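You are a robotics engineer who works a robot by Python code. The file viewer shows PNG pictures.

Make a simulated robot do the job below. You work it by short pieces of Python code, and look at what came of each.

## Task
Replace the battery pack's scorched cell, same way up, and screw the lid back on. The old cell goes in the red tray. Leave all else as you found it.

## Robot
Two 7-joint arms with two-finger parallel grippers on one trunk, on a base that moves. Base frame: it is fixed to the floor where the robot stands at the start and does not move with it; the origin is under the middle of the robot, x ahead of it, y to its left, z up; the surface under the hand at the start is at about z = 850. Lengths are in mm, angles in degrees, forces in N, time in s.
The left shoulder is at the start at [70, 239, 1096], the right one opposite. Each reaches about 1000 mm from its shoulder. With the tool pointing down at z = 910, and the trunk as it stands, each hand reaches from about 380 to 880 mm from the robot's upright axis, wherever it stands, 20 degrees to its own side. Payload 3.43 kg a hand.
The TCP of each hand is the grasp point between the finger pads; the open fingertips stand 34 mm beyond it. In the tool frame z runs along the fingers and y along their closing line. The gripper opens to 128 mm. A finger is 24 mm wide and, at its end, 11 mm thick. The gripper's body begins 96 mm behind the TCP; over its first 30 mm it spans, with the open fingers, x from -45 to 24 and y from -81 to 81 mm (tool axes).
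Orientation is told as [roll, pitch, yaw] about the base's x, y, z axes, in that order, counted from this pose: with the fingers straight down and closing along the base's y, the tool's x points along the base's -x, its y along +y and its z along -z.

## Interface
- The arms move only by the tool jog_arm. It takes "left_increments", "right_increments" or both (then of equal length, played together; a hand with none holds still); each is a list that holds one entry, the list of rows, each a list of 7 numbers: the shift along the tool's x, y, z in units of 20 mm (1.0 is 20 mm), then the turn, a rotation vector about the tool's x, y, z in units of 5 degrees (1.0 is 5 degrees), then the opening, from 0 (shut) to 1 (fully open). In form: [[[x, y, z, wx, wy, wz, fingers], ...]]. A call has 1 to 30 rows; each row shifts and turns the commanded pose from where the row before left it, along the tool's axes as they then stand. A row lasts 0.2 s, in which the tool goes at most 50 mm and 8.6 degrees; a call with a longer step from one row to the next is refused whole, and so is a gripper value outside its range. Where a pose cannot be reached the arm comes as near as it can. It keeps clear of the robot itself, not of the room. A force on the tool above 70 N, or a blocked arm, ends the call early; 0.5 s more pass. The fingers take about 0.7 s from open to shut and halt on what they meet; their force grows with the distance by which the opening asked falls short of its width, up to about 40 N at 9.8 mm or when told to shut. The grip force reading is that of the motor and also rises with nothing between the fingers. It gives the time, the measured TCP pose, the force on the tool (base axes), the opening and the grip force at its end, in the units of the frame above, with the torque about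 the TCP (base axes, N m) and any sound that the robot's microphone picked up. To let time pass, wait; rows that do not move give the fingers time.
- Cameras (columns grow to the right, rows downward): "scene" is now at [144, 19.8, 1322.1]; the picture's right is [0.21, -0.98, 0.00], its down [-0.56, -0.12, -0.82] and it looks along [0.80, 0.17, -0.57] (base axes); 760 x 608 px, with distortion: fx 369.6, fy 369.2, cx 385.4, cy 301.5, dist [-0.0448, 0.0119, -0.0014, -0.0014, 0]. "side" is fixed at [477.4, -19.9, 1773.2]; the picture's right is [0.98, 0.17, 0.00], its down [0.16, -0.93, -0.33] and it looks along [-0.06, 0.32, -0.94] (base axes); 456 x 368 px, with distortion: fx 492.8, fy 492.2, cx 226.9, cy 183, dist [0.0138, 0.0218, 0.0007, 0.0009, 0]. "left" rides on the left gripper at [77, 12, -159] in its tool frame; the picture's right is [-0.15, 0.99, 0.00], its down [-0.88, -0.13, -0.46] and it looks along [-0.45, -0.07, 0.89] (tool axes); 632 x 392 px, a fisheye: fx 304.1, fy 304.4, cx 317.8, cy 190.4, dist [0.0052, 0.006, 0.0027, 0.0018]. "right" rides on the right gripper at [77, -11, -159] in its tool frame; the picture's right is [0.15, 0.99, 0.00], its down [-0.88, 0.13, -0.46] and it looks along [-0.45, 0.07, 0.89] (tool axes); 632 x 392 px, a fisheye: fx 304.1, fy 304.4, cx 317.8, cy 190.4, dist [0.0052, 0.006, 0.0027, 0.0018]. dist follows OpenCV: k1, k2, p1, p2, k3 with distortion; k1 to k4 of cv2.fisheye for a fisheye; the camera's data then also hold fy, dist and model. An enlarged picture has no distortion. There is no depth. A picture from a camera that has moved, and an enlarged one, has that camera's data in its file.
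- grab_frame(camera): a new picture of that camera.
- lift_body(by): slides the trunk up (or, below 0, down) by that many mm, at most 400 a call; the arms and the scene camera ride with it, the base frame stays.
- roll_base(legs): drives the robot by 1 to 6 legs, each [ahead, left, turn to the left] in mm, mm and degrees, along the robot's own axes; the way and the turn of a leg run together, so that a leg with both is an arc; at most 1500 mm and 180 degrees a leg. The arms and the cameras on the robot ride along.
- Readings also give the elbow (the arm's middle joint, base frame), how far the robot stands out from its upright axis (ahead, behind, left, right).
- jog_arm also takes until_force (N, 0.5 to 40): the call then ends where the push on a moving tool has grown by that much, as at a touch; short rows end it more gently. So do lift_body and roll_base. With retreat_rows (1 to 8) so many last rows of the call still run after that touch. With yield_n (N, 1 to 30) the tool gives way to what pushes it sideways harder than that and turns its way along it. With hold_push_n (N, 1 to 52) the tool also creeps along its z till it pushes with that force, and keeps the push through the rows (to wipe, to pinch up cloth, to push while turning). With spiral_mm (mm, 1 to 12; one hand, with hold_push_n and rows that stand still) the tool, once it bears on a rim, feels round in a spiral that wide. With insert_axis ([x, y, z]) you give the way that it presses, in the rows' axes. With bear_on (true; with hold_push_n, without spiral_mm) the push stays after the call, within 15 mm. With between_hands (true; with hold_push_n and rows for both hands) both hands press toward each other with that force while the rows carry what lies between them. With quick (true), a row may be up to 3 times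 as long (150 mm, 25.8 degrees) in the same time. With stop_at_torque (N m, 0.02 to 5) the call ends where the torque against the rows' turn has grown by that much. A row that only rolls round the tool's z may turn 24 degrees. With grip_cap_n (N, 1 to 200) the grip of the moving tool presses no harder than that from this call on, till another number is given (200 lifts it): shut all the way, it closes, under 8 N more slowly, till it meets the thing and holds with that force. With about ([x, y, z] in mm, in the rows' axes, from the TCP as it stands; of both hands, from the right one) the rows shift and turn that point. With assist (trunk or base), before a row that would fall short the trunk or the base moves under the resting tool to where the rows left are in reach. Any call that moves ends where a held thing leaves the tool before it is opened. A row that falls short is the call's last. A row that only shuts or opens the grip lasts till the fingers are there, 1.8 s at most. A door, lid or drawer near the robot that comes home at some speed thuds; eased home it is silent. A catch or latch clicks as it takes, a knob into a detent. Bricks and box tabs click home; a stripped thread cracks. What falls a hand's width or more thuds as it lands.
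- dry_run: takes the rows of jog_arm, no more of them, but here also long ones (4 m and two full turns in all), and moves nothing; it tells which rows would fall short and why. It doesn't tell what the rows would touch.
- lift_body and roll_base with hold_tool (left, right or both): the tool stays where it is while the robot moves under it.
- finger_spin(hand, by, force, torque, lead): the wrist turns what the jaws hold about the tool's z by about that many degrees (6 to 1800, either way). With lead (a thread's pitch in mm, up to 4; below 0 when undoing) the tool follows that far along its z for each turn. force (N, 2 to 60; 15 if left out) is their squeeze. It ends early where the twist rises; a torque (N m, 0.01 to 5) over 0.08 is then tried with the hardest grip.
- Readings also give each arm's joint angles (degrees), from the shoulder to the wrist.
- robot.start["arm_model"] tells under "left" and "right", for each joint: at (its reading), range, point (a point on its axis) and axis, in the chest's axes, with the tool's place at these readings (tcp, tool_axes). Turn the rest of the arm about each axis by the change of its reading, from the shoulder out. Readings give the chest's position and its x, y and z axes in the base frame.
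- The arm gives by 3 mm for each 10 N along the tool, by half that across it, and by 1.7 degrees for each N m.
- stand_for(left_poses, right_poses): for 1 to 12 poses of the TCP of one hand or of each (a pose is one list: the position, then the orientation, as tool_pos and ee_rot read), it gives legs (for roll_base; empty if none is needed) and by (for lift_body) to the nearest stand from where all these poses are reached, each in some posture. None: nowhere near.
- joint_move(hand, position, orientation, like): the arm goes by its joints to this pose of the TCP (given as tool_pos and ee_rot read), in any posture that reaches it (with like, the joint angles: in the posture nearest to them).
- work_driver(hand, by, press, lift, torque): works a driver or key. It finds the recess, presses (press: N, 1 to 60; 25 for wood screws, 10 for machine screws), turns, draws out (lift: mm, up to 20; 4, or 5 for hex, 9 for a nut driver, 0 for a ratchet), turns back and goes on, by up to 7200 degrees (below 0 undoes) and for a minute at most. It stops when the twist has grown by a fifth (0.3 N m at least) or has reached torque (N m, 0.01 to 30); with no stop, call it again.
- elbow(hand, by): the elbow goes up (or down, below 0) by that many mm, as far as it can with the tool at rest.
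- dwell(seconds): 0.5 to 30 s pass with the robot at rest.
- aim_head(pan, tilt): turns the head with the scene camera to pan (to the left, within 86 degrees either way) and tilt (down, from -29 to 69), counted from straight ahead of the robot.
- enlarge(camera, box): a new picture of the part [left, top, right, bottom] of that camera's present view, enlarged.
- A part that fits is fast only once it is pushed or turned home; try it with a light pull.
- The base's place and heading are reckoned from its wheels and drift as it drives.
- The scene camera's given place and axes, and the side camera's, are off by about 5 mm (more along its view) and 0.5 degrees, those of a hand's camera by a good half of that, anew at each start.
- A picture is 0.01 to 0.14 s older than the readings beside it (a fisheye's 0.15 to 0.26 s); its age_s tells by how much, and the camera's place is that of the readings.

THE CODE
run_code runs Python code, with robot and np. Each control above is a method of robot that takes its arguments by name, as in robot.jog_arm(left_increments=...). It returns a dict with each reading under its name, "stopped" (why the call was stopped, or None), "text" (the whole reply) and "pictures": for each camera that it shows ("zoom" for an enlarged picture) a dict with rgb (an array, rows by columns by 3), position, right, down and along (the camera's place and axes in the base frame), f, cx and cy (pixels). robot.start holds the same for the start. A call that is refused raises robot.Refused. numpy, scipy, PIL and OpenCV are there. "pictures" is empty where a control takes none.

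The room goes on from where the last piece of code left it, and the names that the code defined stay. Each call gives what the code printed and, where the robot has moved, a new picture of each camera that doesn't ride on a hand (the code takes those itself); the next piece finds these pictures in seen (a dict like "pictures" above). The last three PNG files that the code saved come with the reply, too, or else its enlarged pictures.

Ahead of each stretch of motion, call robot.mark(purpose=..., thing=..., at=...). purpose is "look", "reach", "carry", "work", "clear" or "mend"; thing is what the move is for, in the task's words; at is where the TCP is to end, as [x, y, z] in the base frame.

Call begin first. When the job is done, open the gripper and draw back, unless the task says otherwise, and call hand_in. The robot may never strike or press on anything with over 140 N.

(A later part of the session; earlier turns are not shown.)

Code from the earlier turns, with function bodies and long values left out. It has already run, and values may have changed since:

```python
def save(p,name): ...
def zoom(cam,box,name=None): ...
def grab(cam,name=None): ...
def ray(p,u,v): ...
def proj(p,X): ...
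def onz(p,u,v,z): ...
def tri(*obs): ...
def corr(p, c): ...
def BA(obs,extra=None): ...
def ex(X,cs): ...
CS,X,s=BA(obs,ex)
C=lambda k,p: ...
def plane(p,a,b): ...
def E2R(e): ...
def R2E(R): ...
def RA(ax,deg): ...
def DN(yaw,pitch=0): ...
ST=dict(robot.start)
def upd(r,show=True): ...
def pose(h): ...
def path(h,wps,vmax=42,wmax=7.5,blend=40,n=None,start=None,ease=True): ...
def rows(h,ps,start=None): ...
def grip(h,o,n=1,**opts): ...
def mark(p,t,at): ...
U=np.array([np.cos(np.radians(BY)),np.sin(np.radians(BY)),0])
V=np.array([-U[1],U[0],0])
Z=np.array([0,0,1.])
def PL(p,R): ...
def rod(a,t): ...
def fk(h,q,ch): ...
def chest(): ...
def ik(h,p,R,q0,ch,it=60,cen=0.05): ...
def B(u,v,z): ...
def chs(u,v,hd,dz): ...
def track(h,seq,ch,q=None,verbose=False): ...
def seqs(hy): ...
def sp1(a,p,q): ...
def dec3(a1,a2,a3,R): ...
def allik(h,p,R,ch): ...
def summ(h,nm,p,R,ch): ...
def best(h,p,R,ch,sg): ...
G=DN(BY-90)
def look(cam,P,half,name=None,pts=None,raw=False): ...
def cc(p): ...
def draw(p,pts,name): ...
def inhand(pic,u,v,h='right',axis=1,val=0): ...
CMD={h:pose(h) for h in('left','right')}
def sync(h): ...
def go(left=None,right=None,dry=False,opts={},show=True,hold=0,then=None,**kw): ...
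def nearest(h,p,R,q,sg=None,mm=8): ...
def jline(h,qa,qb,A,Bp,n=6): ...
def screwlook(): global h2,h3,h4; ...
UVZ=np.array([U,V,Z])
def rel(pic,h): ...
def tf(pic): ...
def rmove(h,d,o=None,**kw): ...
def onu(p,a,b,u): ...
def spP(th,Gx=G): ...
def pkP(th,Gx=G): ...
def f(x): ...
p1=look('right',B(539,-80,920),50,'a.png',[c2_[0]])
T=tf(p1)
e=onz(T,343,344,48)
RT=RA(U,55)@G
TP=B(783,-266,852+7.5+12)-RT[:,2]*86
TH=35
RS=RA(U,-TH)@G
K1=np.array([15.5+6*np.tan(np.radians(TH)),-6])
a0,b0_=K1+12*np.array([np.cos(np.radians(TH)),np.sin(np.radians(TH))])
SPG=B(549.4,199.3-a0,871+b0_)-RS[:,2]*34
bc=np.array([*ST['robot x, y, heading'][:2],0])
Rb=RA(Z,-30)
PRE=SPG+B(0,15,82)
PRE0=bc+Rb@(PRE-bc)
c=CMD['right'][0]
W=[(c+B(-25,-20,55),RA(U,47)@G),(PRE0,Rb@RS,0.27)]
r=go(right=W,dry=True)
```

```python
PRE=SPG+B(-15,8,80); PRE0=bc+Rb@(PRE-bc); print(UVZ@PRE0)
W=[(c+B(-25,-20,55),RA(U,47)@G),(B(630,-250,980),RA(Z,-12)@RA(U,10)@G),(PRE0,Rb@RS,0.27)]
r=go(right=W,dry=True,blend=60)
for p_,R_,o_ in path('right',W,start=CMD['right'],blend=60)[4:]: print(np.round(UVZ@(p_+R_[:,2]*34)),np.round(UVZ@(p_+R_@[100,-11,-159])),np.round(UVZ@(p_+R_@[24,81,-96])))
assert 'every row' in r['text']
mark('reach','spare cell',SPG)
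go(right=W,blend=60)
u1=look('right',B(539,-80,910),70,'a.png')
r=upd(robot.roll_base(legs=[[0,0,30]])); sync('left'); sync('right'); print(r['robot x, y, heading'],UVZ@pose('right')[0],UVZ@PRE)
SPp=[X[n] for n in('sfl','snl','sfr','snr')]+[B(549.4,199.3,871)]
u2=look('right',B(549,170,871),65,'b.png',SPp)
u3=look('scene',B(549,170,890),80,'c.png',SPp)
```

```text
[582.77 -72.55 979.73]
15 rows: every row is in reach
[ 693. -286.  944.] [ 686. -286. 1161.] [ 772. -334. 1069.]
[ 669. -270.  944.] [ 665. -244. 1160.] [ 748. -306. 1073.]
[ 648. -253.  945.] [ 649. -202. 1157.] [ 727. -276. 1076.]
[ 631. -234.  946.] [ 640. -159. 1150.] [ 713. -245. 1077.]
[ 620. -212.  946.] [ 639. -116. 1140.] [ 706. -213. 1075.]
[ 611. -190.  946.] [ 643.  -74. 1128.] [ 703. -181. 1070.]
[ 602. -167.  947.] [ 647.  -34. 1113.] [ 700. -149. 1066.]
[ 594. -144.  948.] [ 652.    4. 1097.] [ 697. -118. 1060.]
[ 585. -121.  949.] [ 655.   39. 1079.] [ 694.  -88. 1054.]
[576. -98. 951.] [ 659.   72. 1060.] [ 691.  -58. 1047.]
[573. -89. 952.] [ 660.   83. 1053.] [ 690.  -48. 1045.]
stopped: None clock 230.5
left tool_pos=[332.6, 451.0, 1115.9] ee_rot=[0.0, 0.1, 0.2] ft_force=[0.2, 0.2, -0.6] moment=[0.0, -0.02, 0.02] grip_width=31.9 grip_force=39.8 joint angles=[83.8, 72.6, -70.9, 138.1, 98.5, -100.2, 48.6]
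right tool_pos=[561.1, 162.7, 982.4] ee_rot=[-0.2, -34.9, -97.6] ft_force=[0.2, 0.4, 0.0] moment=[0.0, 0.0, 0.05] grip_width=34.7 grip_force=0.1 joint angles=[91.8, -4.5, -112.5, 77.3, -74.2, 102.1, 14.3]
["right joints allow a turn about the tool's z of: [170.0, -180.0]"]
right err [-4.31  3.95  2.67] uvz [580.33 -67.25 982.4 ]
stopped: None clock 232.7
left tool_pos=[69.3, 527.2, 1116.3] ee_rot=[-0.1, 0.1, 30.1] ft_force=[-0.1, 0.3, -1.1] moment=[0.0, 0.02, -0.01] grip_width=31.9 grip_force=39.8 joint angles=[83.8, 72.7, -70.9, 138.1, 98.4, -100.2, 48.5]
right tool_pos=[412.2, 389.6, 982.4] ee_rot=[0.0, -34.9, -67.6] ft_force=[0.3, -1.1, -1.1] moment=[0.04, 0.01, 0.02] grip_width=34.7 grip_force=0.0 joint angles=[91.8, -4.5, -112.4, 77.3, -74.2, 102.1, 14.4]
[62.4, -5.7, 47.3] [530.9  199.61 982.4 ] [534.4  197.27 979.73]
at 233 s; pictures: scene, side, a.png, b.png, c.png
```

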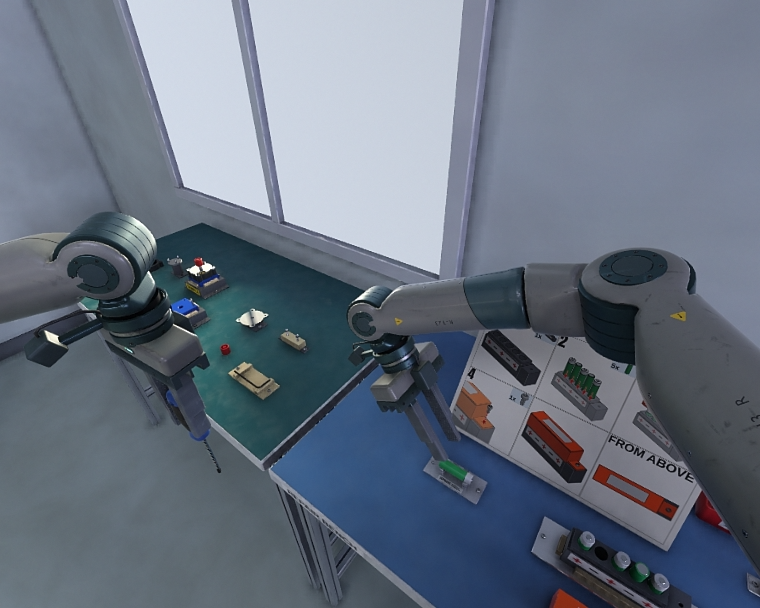

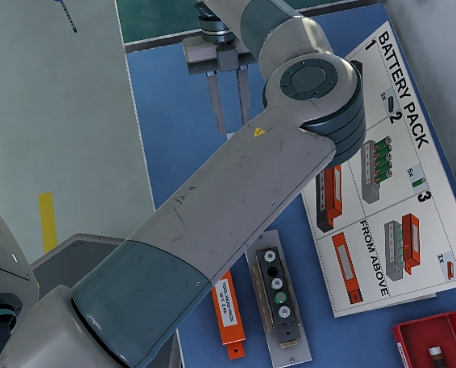

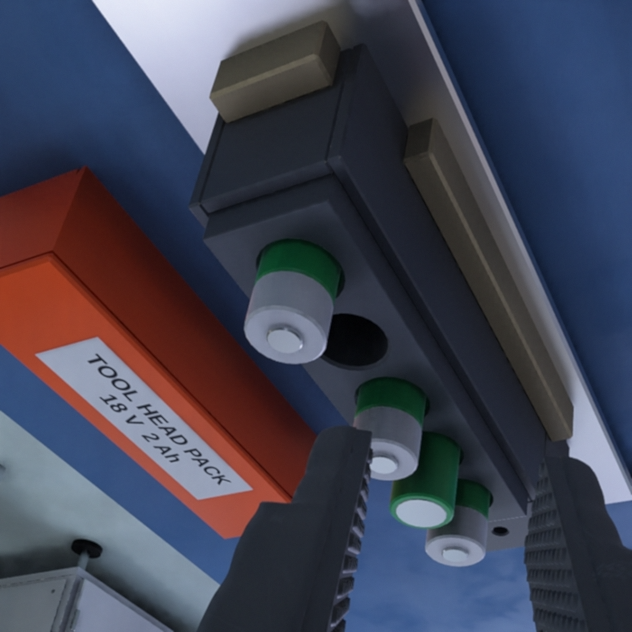

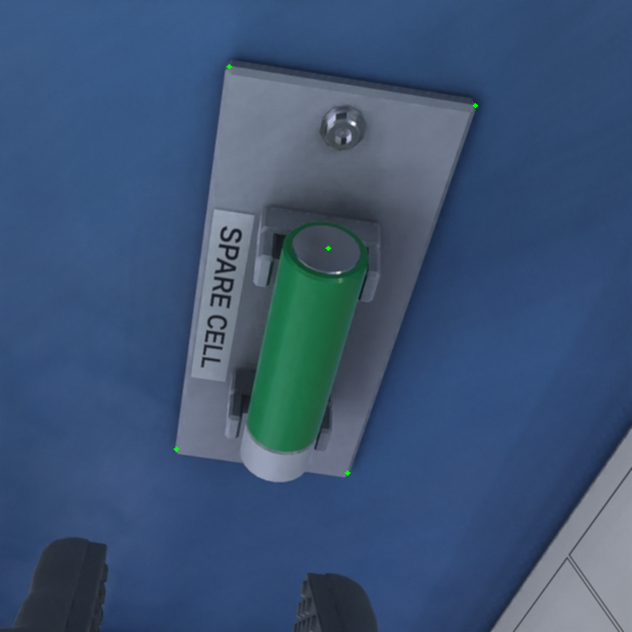

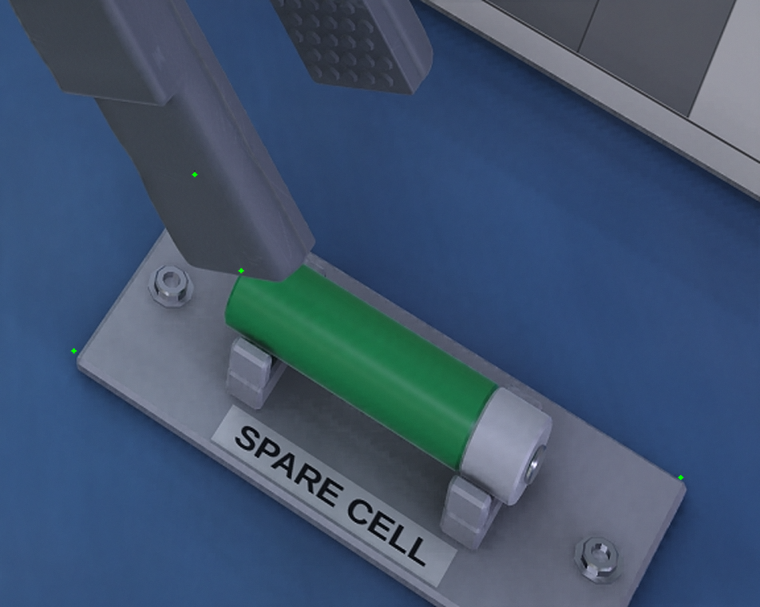

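```python
W=[(SPG+B(0,3,30),RS),(SPG,RS)]
r=go(right=W,dry=True,vmax=24,blend=15)
assert 'every row' in r['text']
go(right=W,vmax=24,blend=15)
u2=look('right',B(549,180,875),36,'a.png',SPp)
u3=look('scene',B(549,175,875),50,'b.png',SPp)
u4=look('left',B(549,175,875),50,'c.png',SPp)
```

```text
5 rows: every row is in reach
stopped: None clock 234.3
left tool_pos=[71.0, 528.1, 1115.5] ee_rot=[0.0, 0.1, 30.1] ft_force=[-0.1, 0.0, -1.3] moment=[-0.03, -0.03, -0.04] grip_width=31.9 grip_force=39.8 joint angles=[83.8, 72.7, -70.9, 138.1, 98.4, -100.2, 48.5]
right tool_pos=[435.1, 387.2, 898.2] ee_rot=[-0.2, -35.1, -67.1] ft_force=[0.0, -0.6, -0.2] moment=[0.0, 0.0, 0.03] grip_width=34.7 grip_force=0.0 joint angles=[84.7, -4.9, -116.8, 71.0, -80.1, 97.8, 9.8]
["right joints allow a turn about the tool's z of: [170.0, -180.0]"]
right err [ 1.84 -0.03 -1.53] uvz [551.08 188.53 898.2 ]
at 234 s; pictures: scene, side, a.png, b.png, c.png
```

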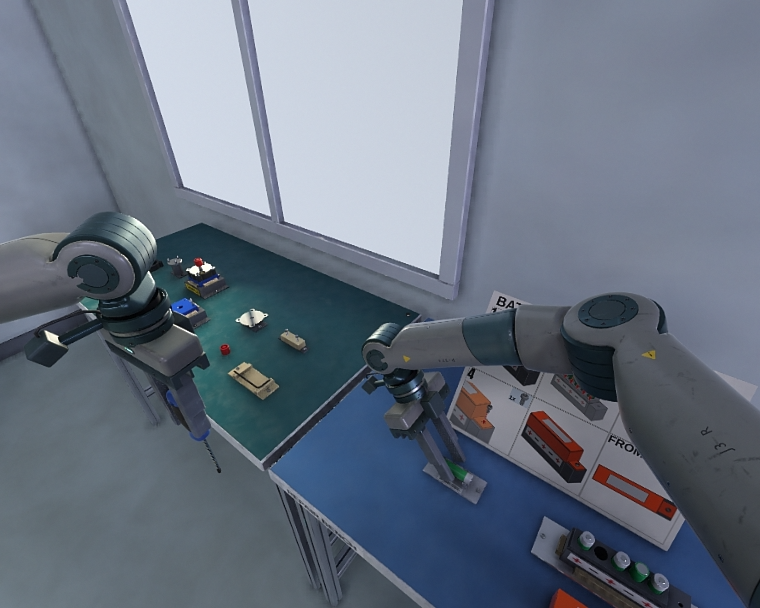

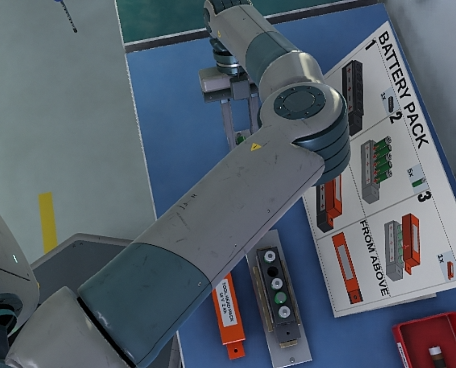

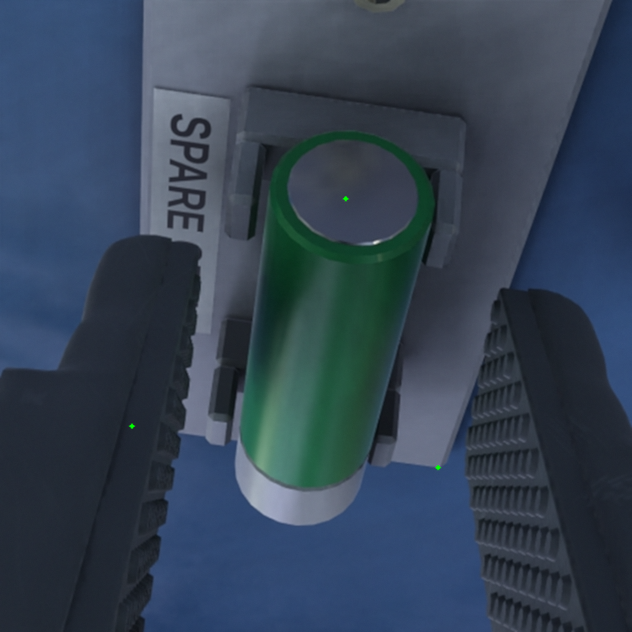

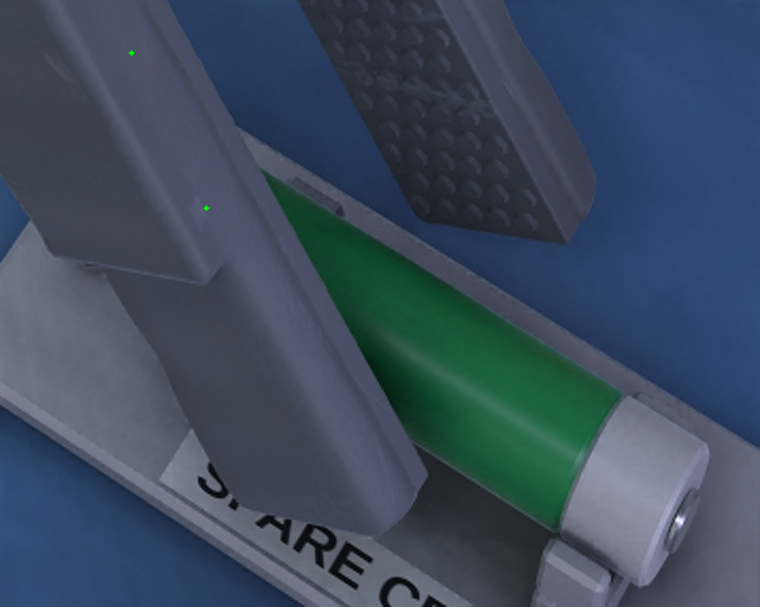

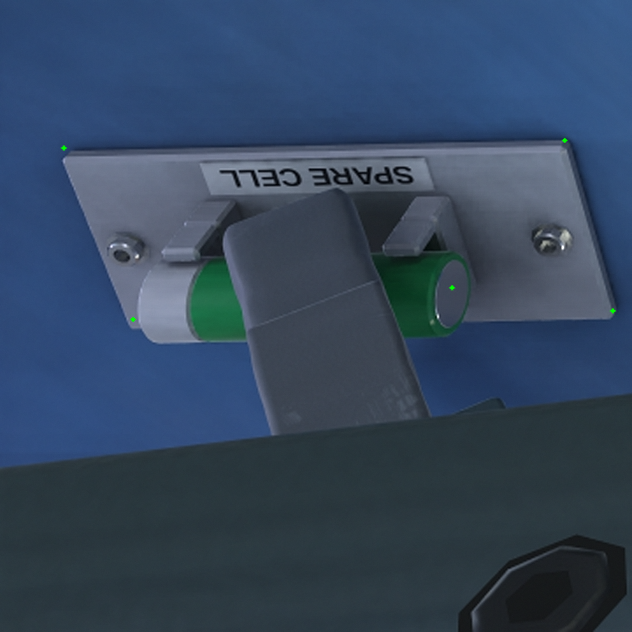

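```python
s_=cc(u3); r_=cc(u2); l_=cc(u4)
uc=549.4
print('scene: K1',onu(s_,420,221,uc+18),'K2',onu(s_,565,245,uc+18),'plus nub',onu(s_,682,521,uc),'far post',onu(s_,300,180,uc+12.5),onu(s_,341,205,uc+12.5),'near R post',onu(s_,553,541,uc-11),onu(s_,606,573,uc-11))
print('left: minus',onu(l_,453,291,uc),'post',onu(l_,386,250,uc-11.5),onu(l_,418,250,uc-11.5),'K1',onu(l_,350,200,uc-18))
print('tri minus',UVZ@tri((r_,353,190),(l_,453,291))[0],'K1 near',UVZ@tri((r_,199,245),(l_,350,200))[0],'post',UVZ@tri((r_,238,236),(l_,386,250))[0])
print('tri K1 far',UVZ@tri((r_,503,289),(s_,420,221))[0],'post far',UVZ@tri((r_,443,265),(s_,341,205))[0])
T=tf(u2); pr,Rr_=pose('right'); mt=Rr_.T@(B(549.4,199.3,871)-pr); print(mt,onz(T,353,190,mt[2]), np.linalg.norm(onz(T,270,188,mt[2]+1)-onz(T,434,210,mt[2]+1)))
```

```text
scene: K1 [567.4  177.75 865.16] K2 [567.4  159.12 878.29] plus nub [549.4  133.19 868.62] far post [561.9  192.3  867.49] [561.9  186.4  867.62] near R post [538.4  144.79 867.69] [538.4  137.81 868.11]
left: minus [549.4  200.11 872.2 ] post [537.9  188.1  871.74] [537.9  195.17 871.94] K1 [531.4  177.67 862.69]
tri minus [550.32 199.57 870.55] K1 near [532.98 176.16 861.9 ] post [538.49 187.79 870.23]
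tri K1 far [569.94 177.93 863.53] post far [562.04 186.26 868.06]
[24.45 -1.6  16.06] [26.32 -2.22 16.06] 17.989642591267778
at 234 s; pictures: none, as the robot has not moved
```

```python
rmove('right',B(-2,2.3,0.3),0.22,n=1,then=0.0,opts=dict(grip_cap_n=25))
v0=look('left',B(549,175,875),50,'c.png')
SPm=pose('right')
mark('carry','spare cell',pkP(TH)[0])
r=rmove('right',[0,0,16],vmax=5,opts=dict(until_force=6))
v1=look('right',B(549,180,888),36,'a.png')
v2=look('scene',B(549,175,885),50,'b.png')
v3=look('left',B(549,175,885),50,'c.png')
```

```text
stopped: None clock 235.5
left tool_pos=[71.3, 528.0, 1115.5] ee_rot=[0.0, 0.1, 30.1] ft_force=[-0.5, -0.3, -0.8] moment=[-0.04, 0.02, 0.01] grip_width=31.9 grip_force=39.9 joint angles=[83.8, 72.7, -70.9, 138.1, 98.4, -100.2, 48.5]
right tool_pos=[432.2, 387.6, 897.8] ee_rot=[0.1, -35.2, -67.3] ft_force=[1.0, -0.8, 0.9] moment=[-0.02, -0.03, 0.02] grip_width=17.2 grip_force=23.2 joint angles=[84.8, -5.3, -116.7, 70.9, -80.1, 98.0, 10.2]
["right joints allow a turn about the tool's z of: [170.0, -180.0]"]
right err [ 1.67 -0.98 -2.23] uvz [548.56 190.02 897.8 ]
stopped: None clock 236.9
left tool_pos=[71.0, 528.1, 1115.5] ee_rot=[0.0, 0.1, 30.1] ft_force=[-0.1, -0.2, -0.6] moment=[-0.03, -0.02, 0.02] grip_width=31.9 grip_force=40.0 joint angles=[83.8, 72.7, -70.9, 138.1, 98.4, -100.2, 48.5]
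right tool_pos=[431.0, 389.3, 914.3] ee_rot=[0.3, -35.0, -67.4] ft_force=[0.0, -0.5, -0.8] moment=[0.02, -0.01, 0.0] grip_width=17.2 grip_force=23.1 joint angles=[86.1, -4.9, -115.9, 72.6, -79.3, 98.6, 11.1]
["right joints allow a turn about the tool's z of: [170.0, -180.0]"]
right err [ 0.47  0.72 -1.73] uvz [548.12 192.05 914.3 ]
at 237 s; pictures: scene, side, a.png, b.png, c.png
```

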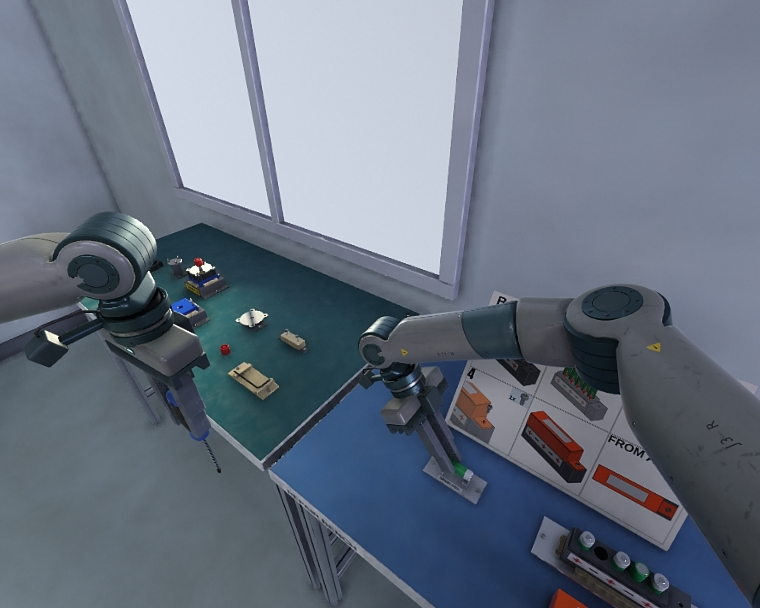

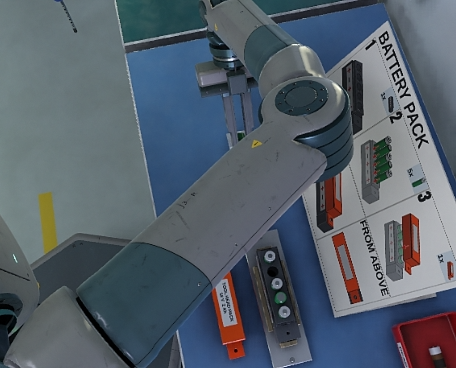

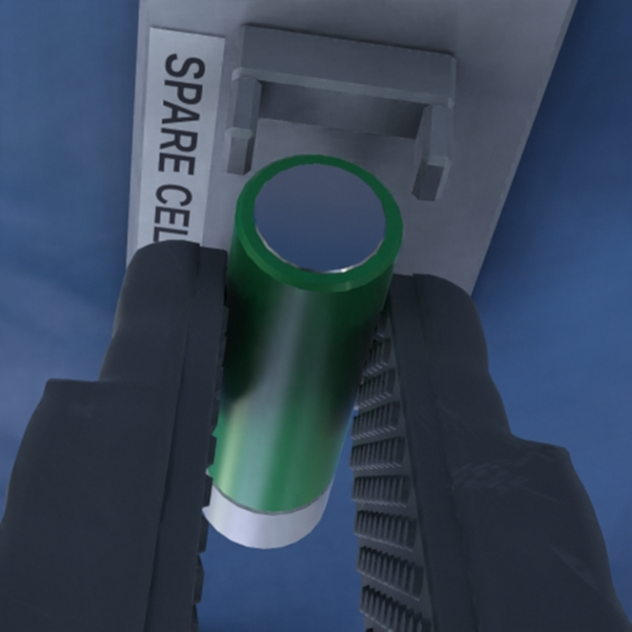

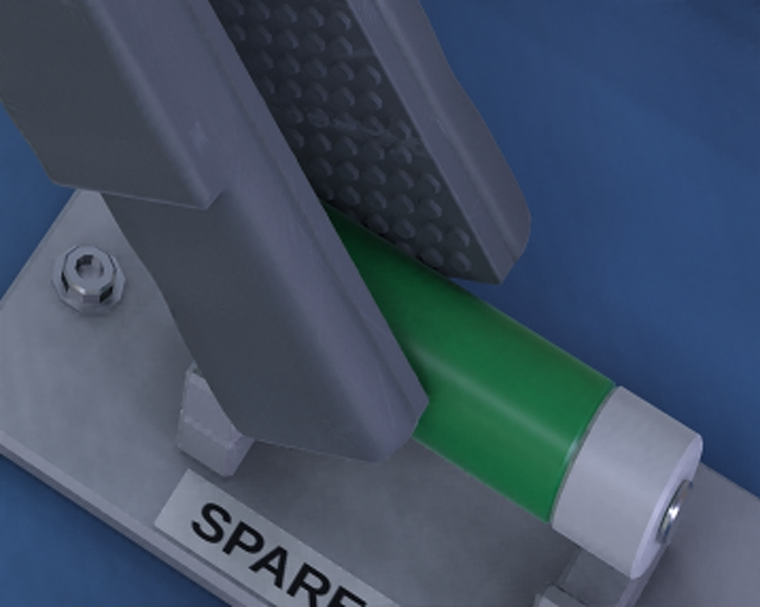

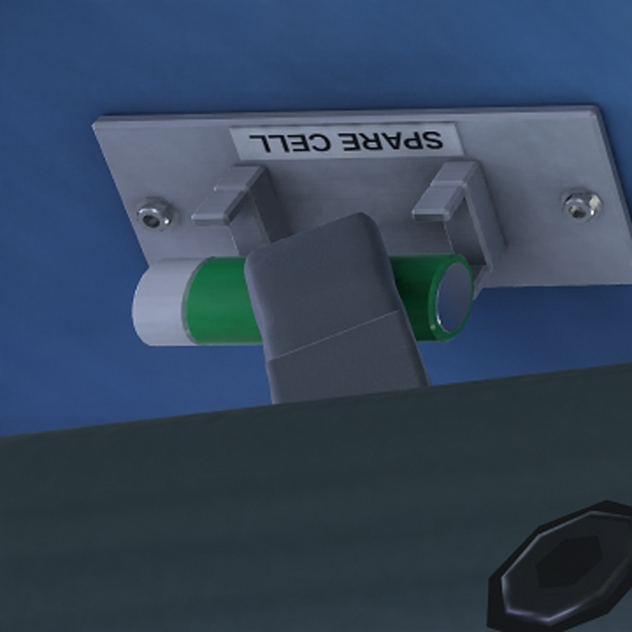

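```python
CM=SPm[1].T@(B(548.6,199.6,870.5)-SPm[0]); CD=SPm[1].T@(-V); CM[1]=0; CD[1]=0; CB=CM+CD*64; print(CM,CD,CB)
RK=RA(U,90-TH)@G
SOCK=B(541,-79.5,906)
PK=SOCK+Z*46-RK@CB
bc=np.array([*ST['robot x, y, heading'][:2],0]); Rb=RA(Z,30)
PK0=bc+Rb@(PK-bc); print(UVZ@PK,UVZ@PK0)
c=CMD['right'][0]
W=[(c+B(-5,-5,30),RA(Z,4)@RA(U,-25)@G),(PK0,Rb@RK)]
r=go(right=W,dry=True)
for p_,R_,o_ in path('right',W,start=CMD['right']): print(np.round(UVZ@(p_+R_@CB)),np.round(UVZ@(p_+R_@[-45,81,-110])),np.round(UVZ@(p_+R_@[0,0,-240])))
```

```text
[23.56  0.   16.79] [-0.82  0.    0.58] [-28.73   0.    53.68]
[ 541.   -106.99 1006.33] [ 514.73  146.29 1006.33]
14 rows: every row is in reach
[547. 137. 895.] [ 627.  212. 1042.] [ 543.  317. 1129.]
[546. 138. 907.] [ 624.  198. 1061.] [ 537.  288. 1160.]
[544. 139. 909.] [ 624.  183. 1068.] [ 538.  258. 1179.]
[541. 141. 910.] [ 626.  169. 1069.] [ 542.  227. 1192.]
[538. 143. 911.] [ 628.  155. 1069.] [ 547.  195. 1201.]
[534. 146. 912.] [ 631.  143. 1068.] [ 553.  164. 1206.]
[531. 149. 915.] [ 633.  131. 1066.] [ 560.  133. 1208.]
[527. 153. 918.] [ 635.  120. 1063.] [ 568.  103. 1206.]
[522. 156. 923.] [ 637.  111. 1058.] [ 576.   75. 1201.]
[518. 160. 928.] [ 639.  103. 1053.] [ 584.   48. 1193.]
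[513. 163. 934.] [ 640.   96. 1047.] [ 593.   23. 1181.]
[508. 166. 941.] [ 642.   91. 1041.] [ 602.    1. 1167.]
[503. 169. 949.] [ 643.   87. 1035.] [ 610.  -18. 1150.]
[501. 170. 952.] [ 643.   86. 1033.] [ 613.  -24. 1144.]
at 237 s; pictures: scene, side
```

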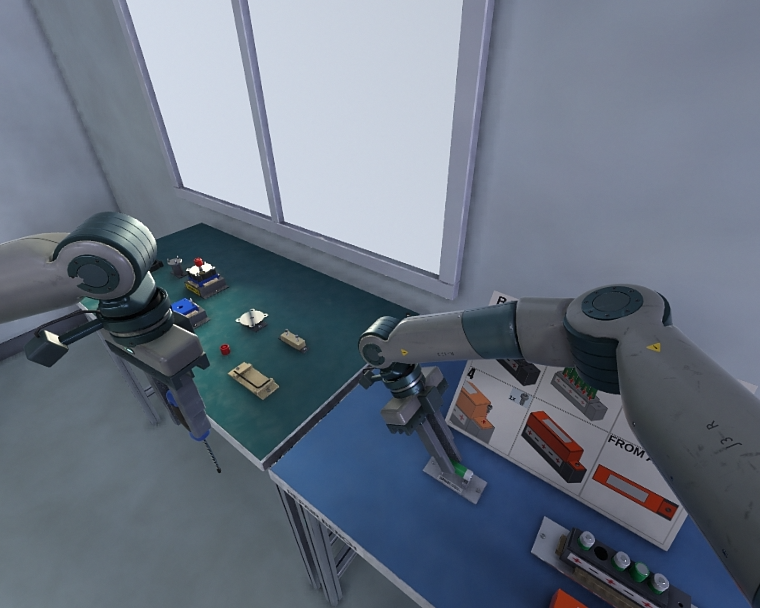

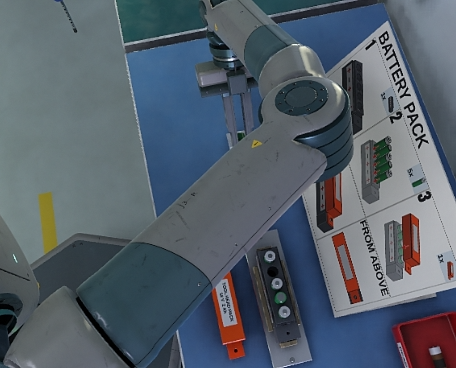

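```python
mark('carry','spare cell',PK-Z*60)
go(right=W)
w0=look('left',pose('right')[0]+pose('right')[1]@(CM+CD*32),50)
r=upd(robot.roll_base(legs=[[0,0,-30]])); sync('left'); sync('right'); print(r['robot x, y, heading'],UVZ@pose('right')[0],UVZ@PK)
def cellpts():
    p,R=pose('right'); return [p+R@CM,p+R@CB,SOCK]
w1=look('right',SOCK+Z*55,75,'a.png',cellpts())
w2=look('scene',SOCK+Z*55,60,'b.png',cellpts())
w3=look('left',SOCK+Z*50,70,'c.png',cellpts())
```

```text
stopped: None clock 240.2
left tool_pos=[71.4, 527.9, 1115.6] ee_rot=[0.0, 0.1, 30.1] ft_force=[1.1, 0.3, -1.3] moment=[0.0, -0.01, 0.01] grip_width=31.8 grip_force=40.5 joint angles=[83.7, 72.9, -70.9, 137.9, 98.4, -100.1, 48.2]
right tool_pos=[419.0, 334.3, 1005.2] ee_rot=[-0.5, 55.0, -37.7] ft_force=[0.4, 0.1, -0.5] moment=[-0.01, 0.01, -0.01] grip_width=17.2 grip_force=23.5 joint angles=[69.2, 47.1, -88.2, 116.8, -74.0, 37.4, -43.7]
["right joints allow a turn about the tool's z of: [320.0, -130.0]"]
right err [ 1.07  0.12 -1.13] uvz [ 515.76  145.99 1005.2 ]
stopped: None clock 242.3
left tool_pos=[336.6, 449.7, 1115.5] ee_rot=[0.0, 0.1, -0.3] ft_force=[-0.4, 0.9, -0.5] moment=[0.01, -0.01, 0.01] grip_width=31.8 grip_force=39.8 joint angles=[83.7, 72.9, -70.9, 137.9, 98.4, -100.1, 48.2]
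right tool_pos=[539.5, 108.3, 1004.1] ee_rot=[0.1, 54.9, -67.5] ft_force=[0.0, 0.0, -0.4] moment=[-0.04, 0.03, -0.01] grip_width=17.2 grip_force=23.0 joint angles=[69.2, 47.1, -88.2, 116.9, -74.4, 37.2, -43.7]
[60.6, -5.2, 17.1] [ 539.35 -109.04 1004.1 ] [ 541.   -106.99 1006.33]
at 242 s; pictures: scene, side, a.png, b.png, c.png
```

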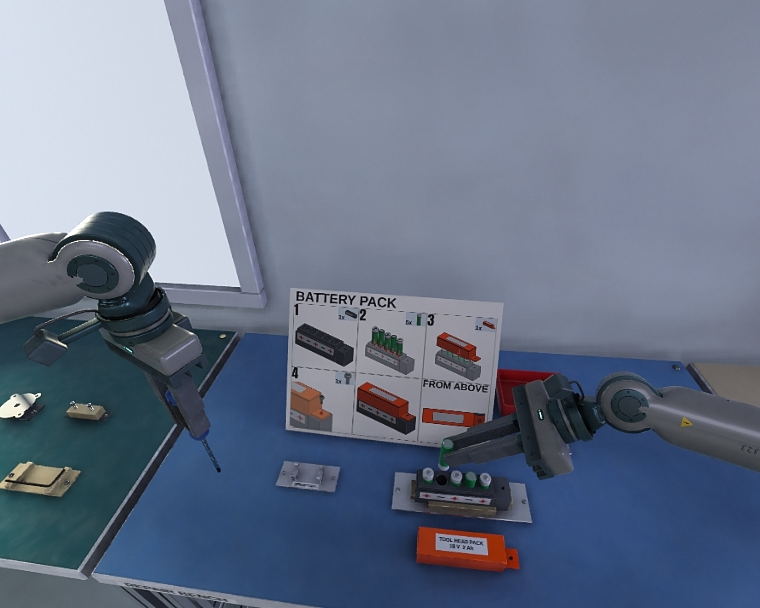

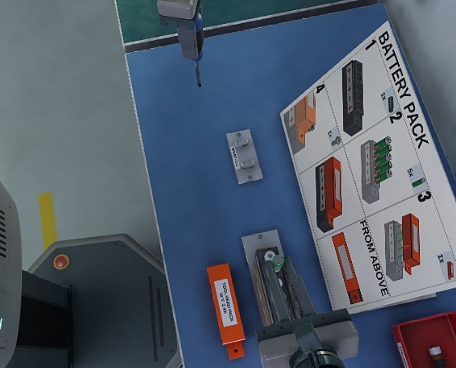

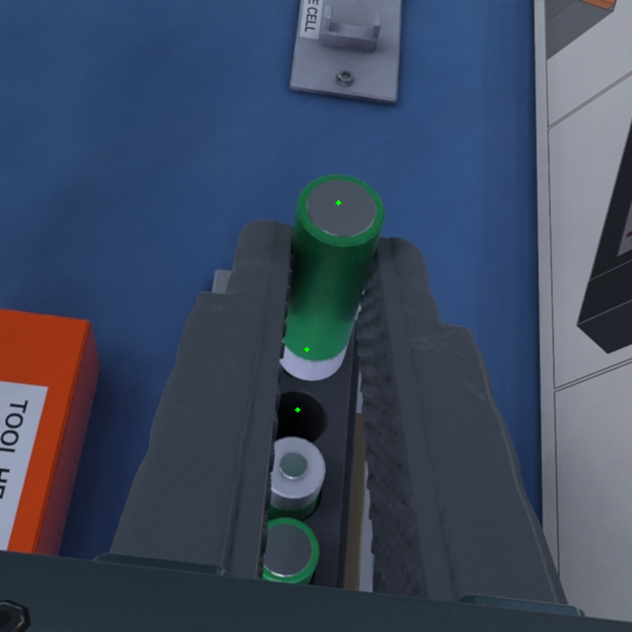

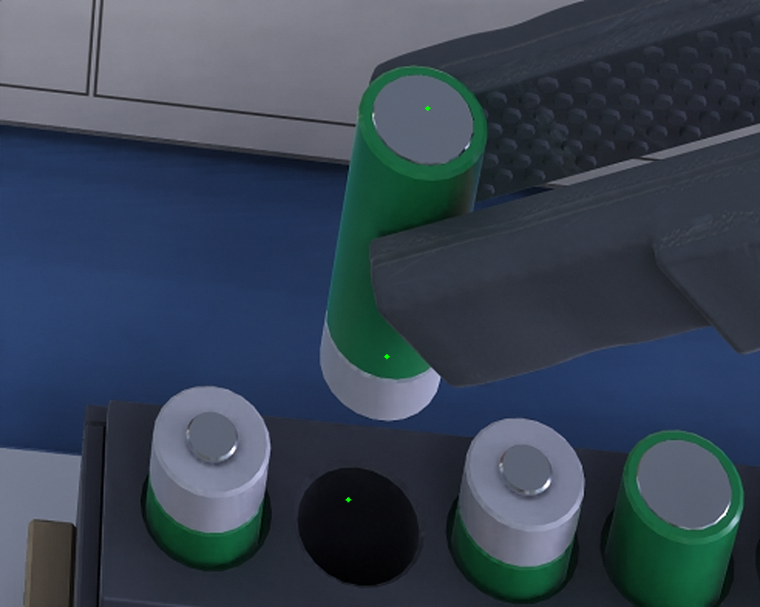

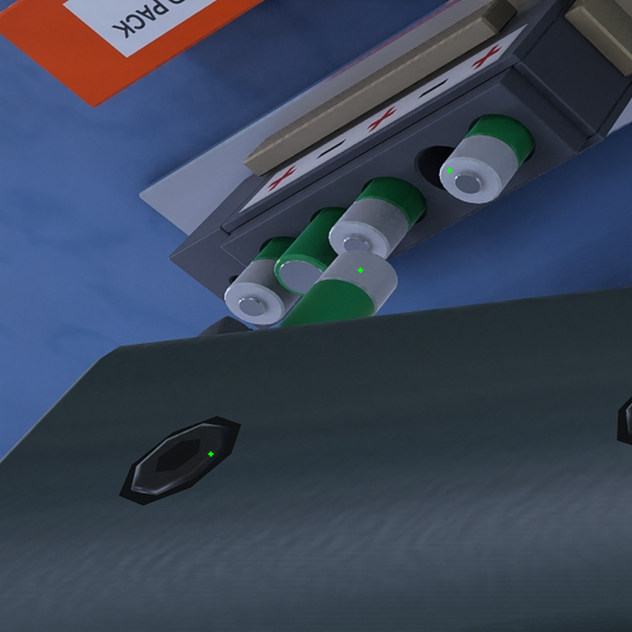

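```python
w4=look('side',SOCK+Z*60,45,'a.png')
R1,S1,L1,D1=cc(w1),cc(w2),cc(w3),cc(w4)
for nm,ob in {'top':((R1,341,207),(S1,423,120)),'bot':((R1,313,350),(S1,380.5,361)),'sock':((R1,298,419),(S1,359,526)),'c3':((R1,294,464),(S1,526,469)),'c4':((R1,287,549),(S1,684,484))}.items():
    t=tri(*ob); print(nm,UVZ@t[0],t[1])
for nm,a,b,z in(('top',(341,207),(423,120),1014),('bot',(313,350),(380.5,361),951.5),('sock',(298,419),(359,526),904),('c3',(294,464),(526,469),927)):
    print(nm,UVZ@onz(R1,*a,z),UVZ@onz(S1,*b,z))
def axis_dir(eds):
    Ns=[]
    for p,e1,e2 in eds:
        n1=plane(p,*e1)[1];n2=plane(p,*e2)[1];n=n1+n2*np.sign(n1@n2);Ns.append(n/np.linalg.norm(n))
    d=np.linalg.svd(np.array(Ns))[2][-1];return d*np.sign(d[2])
print(UVZ@axis_dir([(S1,((359,115),(321,350)),((487,128),(440,370))),(R1,((297,205),(281,350)),((383,215),(346,354)))])*57.3)
```

```text
top [ 539.98  -81.15 1010.95] [0.59 0.59]
bot [541.07 -80.66 946.82] [0.67 0.67]
sock [541.06 -81.02 900.18] [1.15 1.15]
c3 [ 540.14 -104.98  922.82] [0.92 0.92]
c4 [ 540.62 -129.31  922.12] [0.88 0.88]
top [ 540.19  -83.03 1014.  ] [ 537.31  -81.06 1014.  ]
bot [541.26 -82.69 951.5 ] [537.63 -80.56 951.5 ]
sock [541.67 -81.83 904.  ] [537.93 -81.37 904.  ]
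c3 [ 540.56 -105.89  927.  ] [ 536.96 -104.99  927.  ]
[-1.25 -0.33 57.29]
at 242 s; pictures: a.png
```

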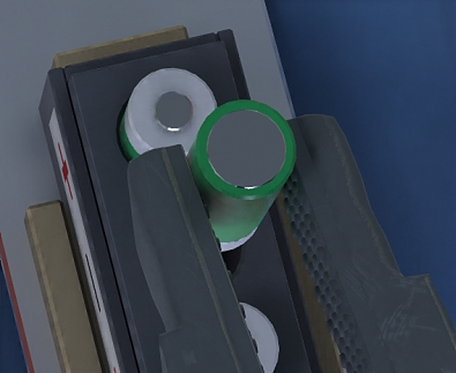

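```python
rmove('right',B(0,-0.3,-41),vmax=16)
w1=look('right',SOCK+Z*30,45,'a.png')
w2=look('scene',SOCK+Z*22,45,'b.png')
w3=look('left',SOCK+Z*20,40,'c.png')
```

```text
stopped: None clock 243.5
left tool_pos=[336.5, 449.5, 1115.5] ee_rot=[0.1, 0.1, -0.2] ft_force=[-0.7, -0.7, -0.9] moment=[-0.02, -0.01, -0.04] grip_width=31.8 grip_force=39.3 joint angles=[83.7, 72.9, -70.9, 137.9, 98.4, -100.1, 48.2]
right tool_pos=[541.4, 106.8, 965.4] ee_rot=[0.1, 54.9, -67.5] ft_force=[-0.9, 1.0, -1.0] moment=[0.01, 0.01, 0.02] grip_width=17.2 grip_force=22.8 joint angles=[65.0, 46.3, -88.6, 113.9, -75.0, 36.0, -48.1]
["right joints allow a turn about the tool's z of: [320.0, -120.0]"]
right err [ 1.78 -1.22  2.3 ] uvz [ 540.52 -111.16  965.4 ]
at 244 s; pictures: scene, side, a.png, b.png, c.png
```

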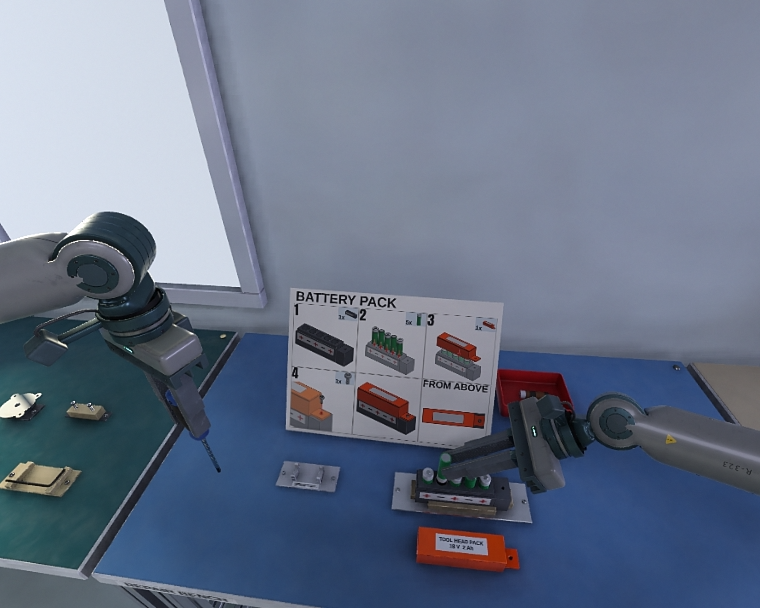

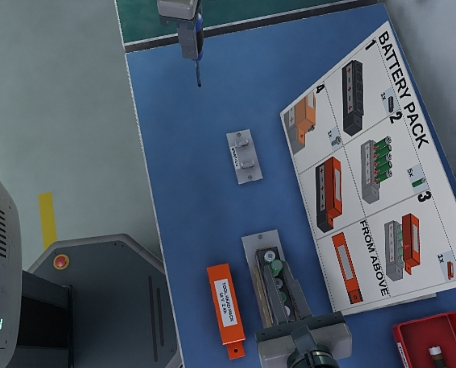

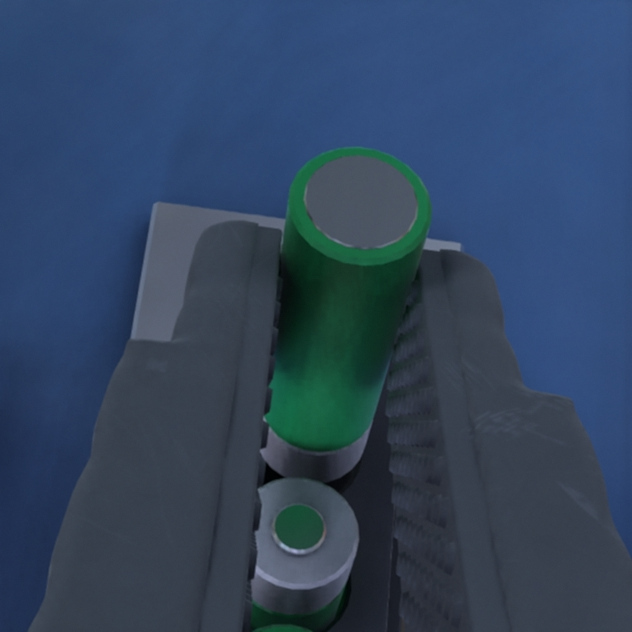

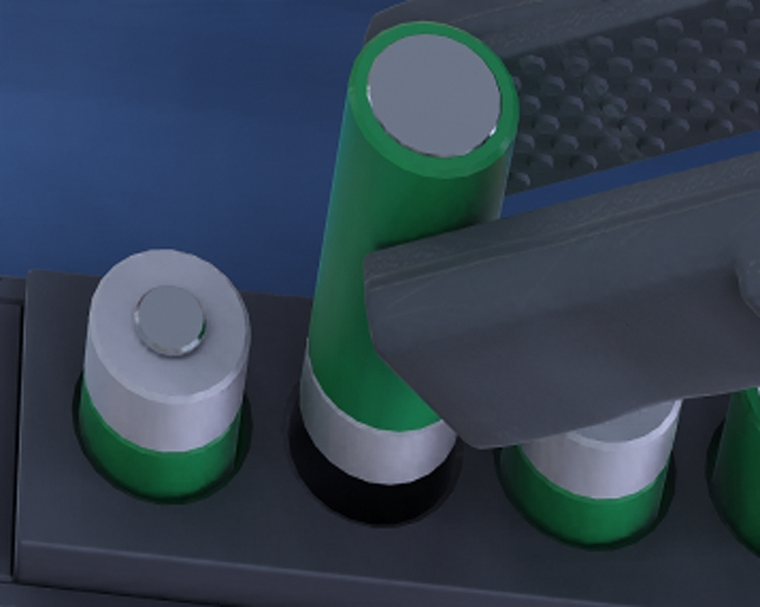

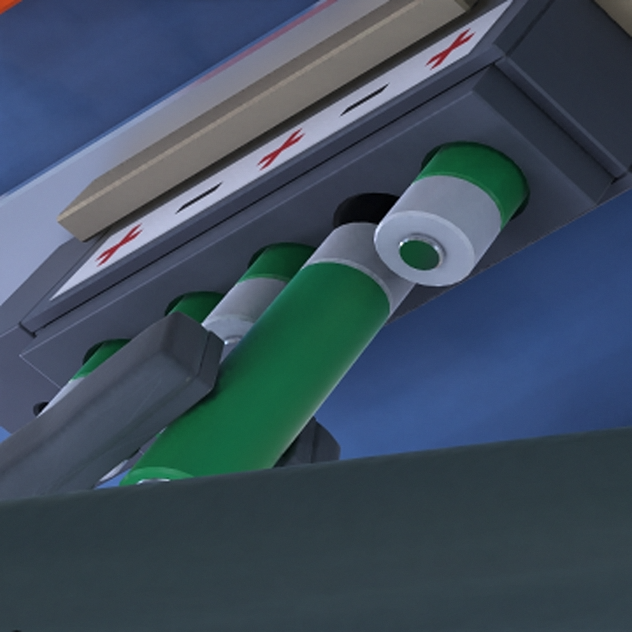

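```python
r=rmove('right',B(-0.4,0,-27),vmax=3,opts=dict(until_force=3))
w1=look('right',SOCK+Z*30,45,'a.png')
w2=look('scene',SOCK+Z*22,45,'b.png')
w3=look('left',SOCK+Z*20,40,'c.png')
```

```text
stopped: stopped in row 5 (right hand): the force on the tool changed by as much as was asked; the commanded pose now lies on the row's line, as far along as the tool got clock 245.0
left tool_pos=[336.4, 449.5, 1115.5] ee_rot=[0.1, 0.1, -0.2] ft_force=[0.6, 0.5, -0.5] moment=[0.01, 0.0, 0.0] grip_width=31.8 grip_force=40.2 joint angles=[83.7, 72.9, -70.9, 137.9, 98.4, -100.1, 48.2]
right tool_pos=[541.1, 107.8, 959.7] ee_rot=[0.0, 54.9, -67.5] ft_force=[0.1, -0.9, -1.1] moment=[-0.06, 0.04, 0.03] grip_width=17.2 grip_force=23.2 joint angles=[64.5, 46.1, -88.7, 113.6, -75.3, 35.9, -48.4]
["right joints allow a turn about the tool's z of: [320.0, -120.0]", "stopped in row 5 (right hand): the force on the tool changed by as much as was asked; the commanded pose now lies on the row's line, as far along as the tool got"]
right err [ 1.85 -0.07 23.6 ] uvz [ 540.63 -110.12  959.7 ]
at 245 s; pictures: scene, side, a.png, b.png, c.png
```

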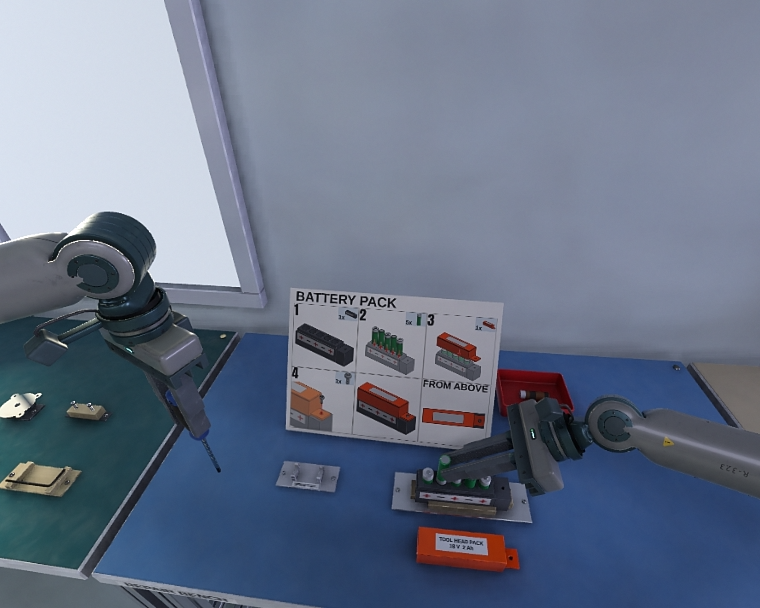

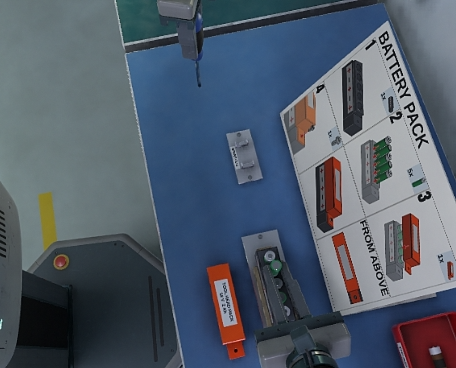

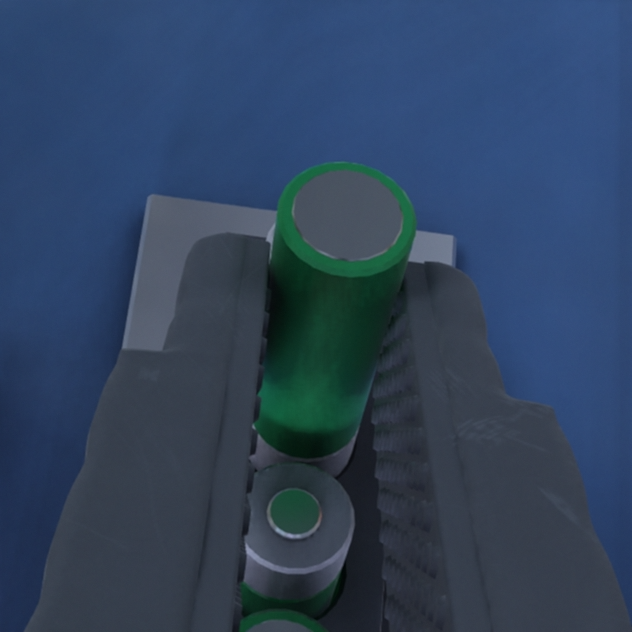

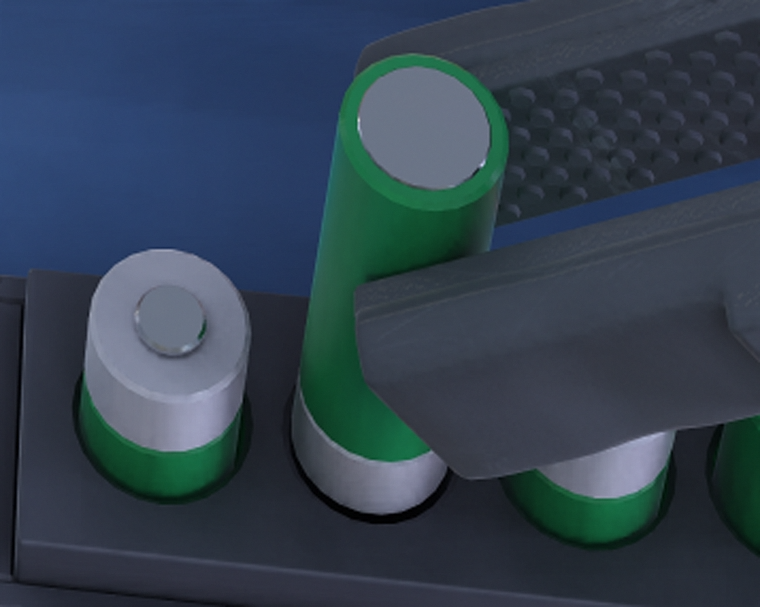

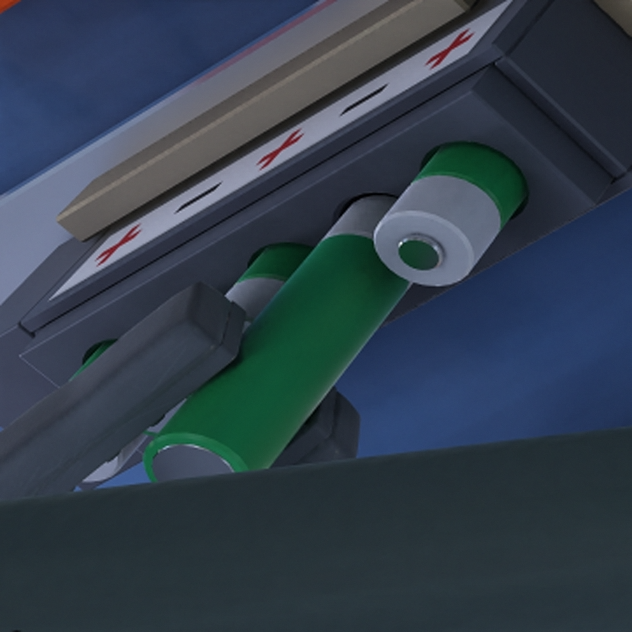

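```python
c=CMD['right'][0]
r=go(right=[(c+B(-0.1,-0.7,-0.3),None),(c+B(-0.1,-0.7,-22),None)],vmax=2,blend=0.5,opts=dict(until_force=6))
w1=look('right',SOCK+Z*30,45,'a.png')
w2=look('scene',SOCK+Z*22,45,'b.png')
w3=look('left',SOCK+Z*20,40,'c.png')
```

```text
stopped: stopped in row 13 (right hand): the force on the tool changed by as much as was asked; the commanded pose now lies on the row's line, as far along as the tool got clock 248.0
left tool_pos=[336.7, 449.7, 1115.3] ee_rot=[0.1, 0.1, -0.2] ft_force=[-0.4, 0.2, -0.7] moment=[-0.02, -0.01, 0.01] grip_width=31.8 grip_force=40.4 joint angles=[83.7, 72.8, -71.0, 137.8, 98.4, -100.1, 48.2]
right tool_pos=[541.5, 105.9, 942.8] ee_rot=[0.0, 54.9, -67.7] ft_force=[-0.8, 0.8, -0.3] moment=[0.0, 0.03, 0.01] grip_width=17.0 grip_force=22.8 joint angles=[62.5, 45.7, -88.5, 112.1, -75.0, 35.6, -50.7]
["right joints allow a turn about the tool's z of: [330.0, -120.0]", "stopped in row 13 (right hand): the force on the tool changed by as much as was asked; the commanded pose now lies on the row's line, as far along as the tool got"]
right err [ 0.22 -1.22  5.1 ] uvz [ 540.27 -112.03  942.8 ]
at 248 s; pictures: scene, side, a.png, b.png, c.png
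```

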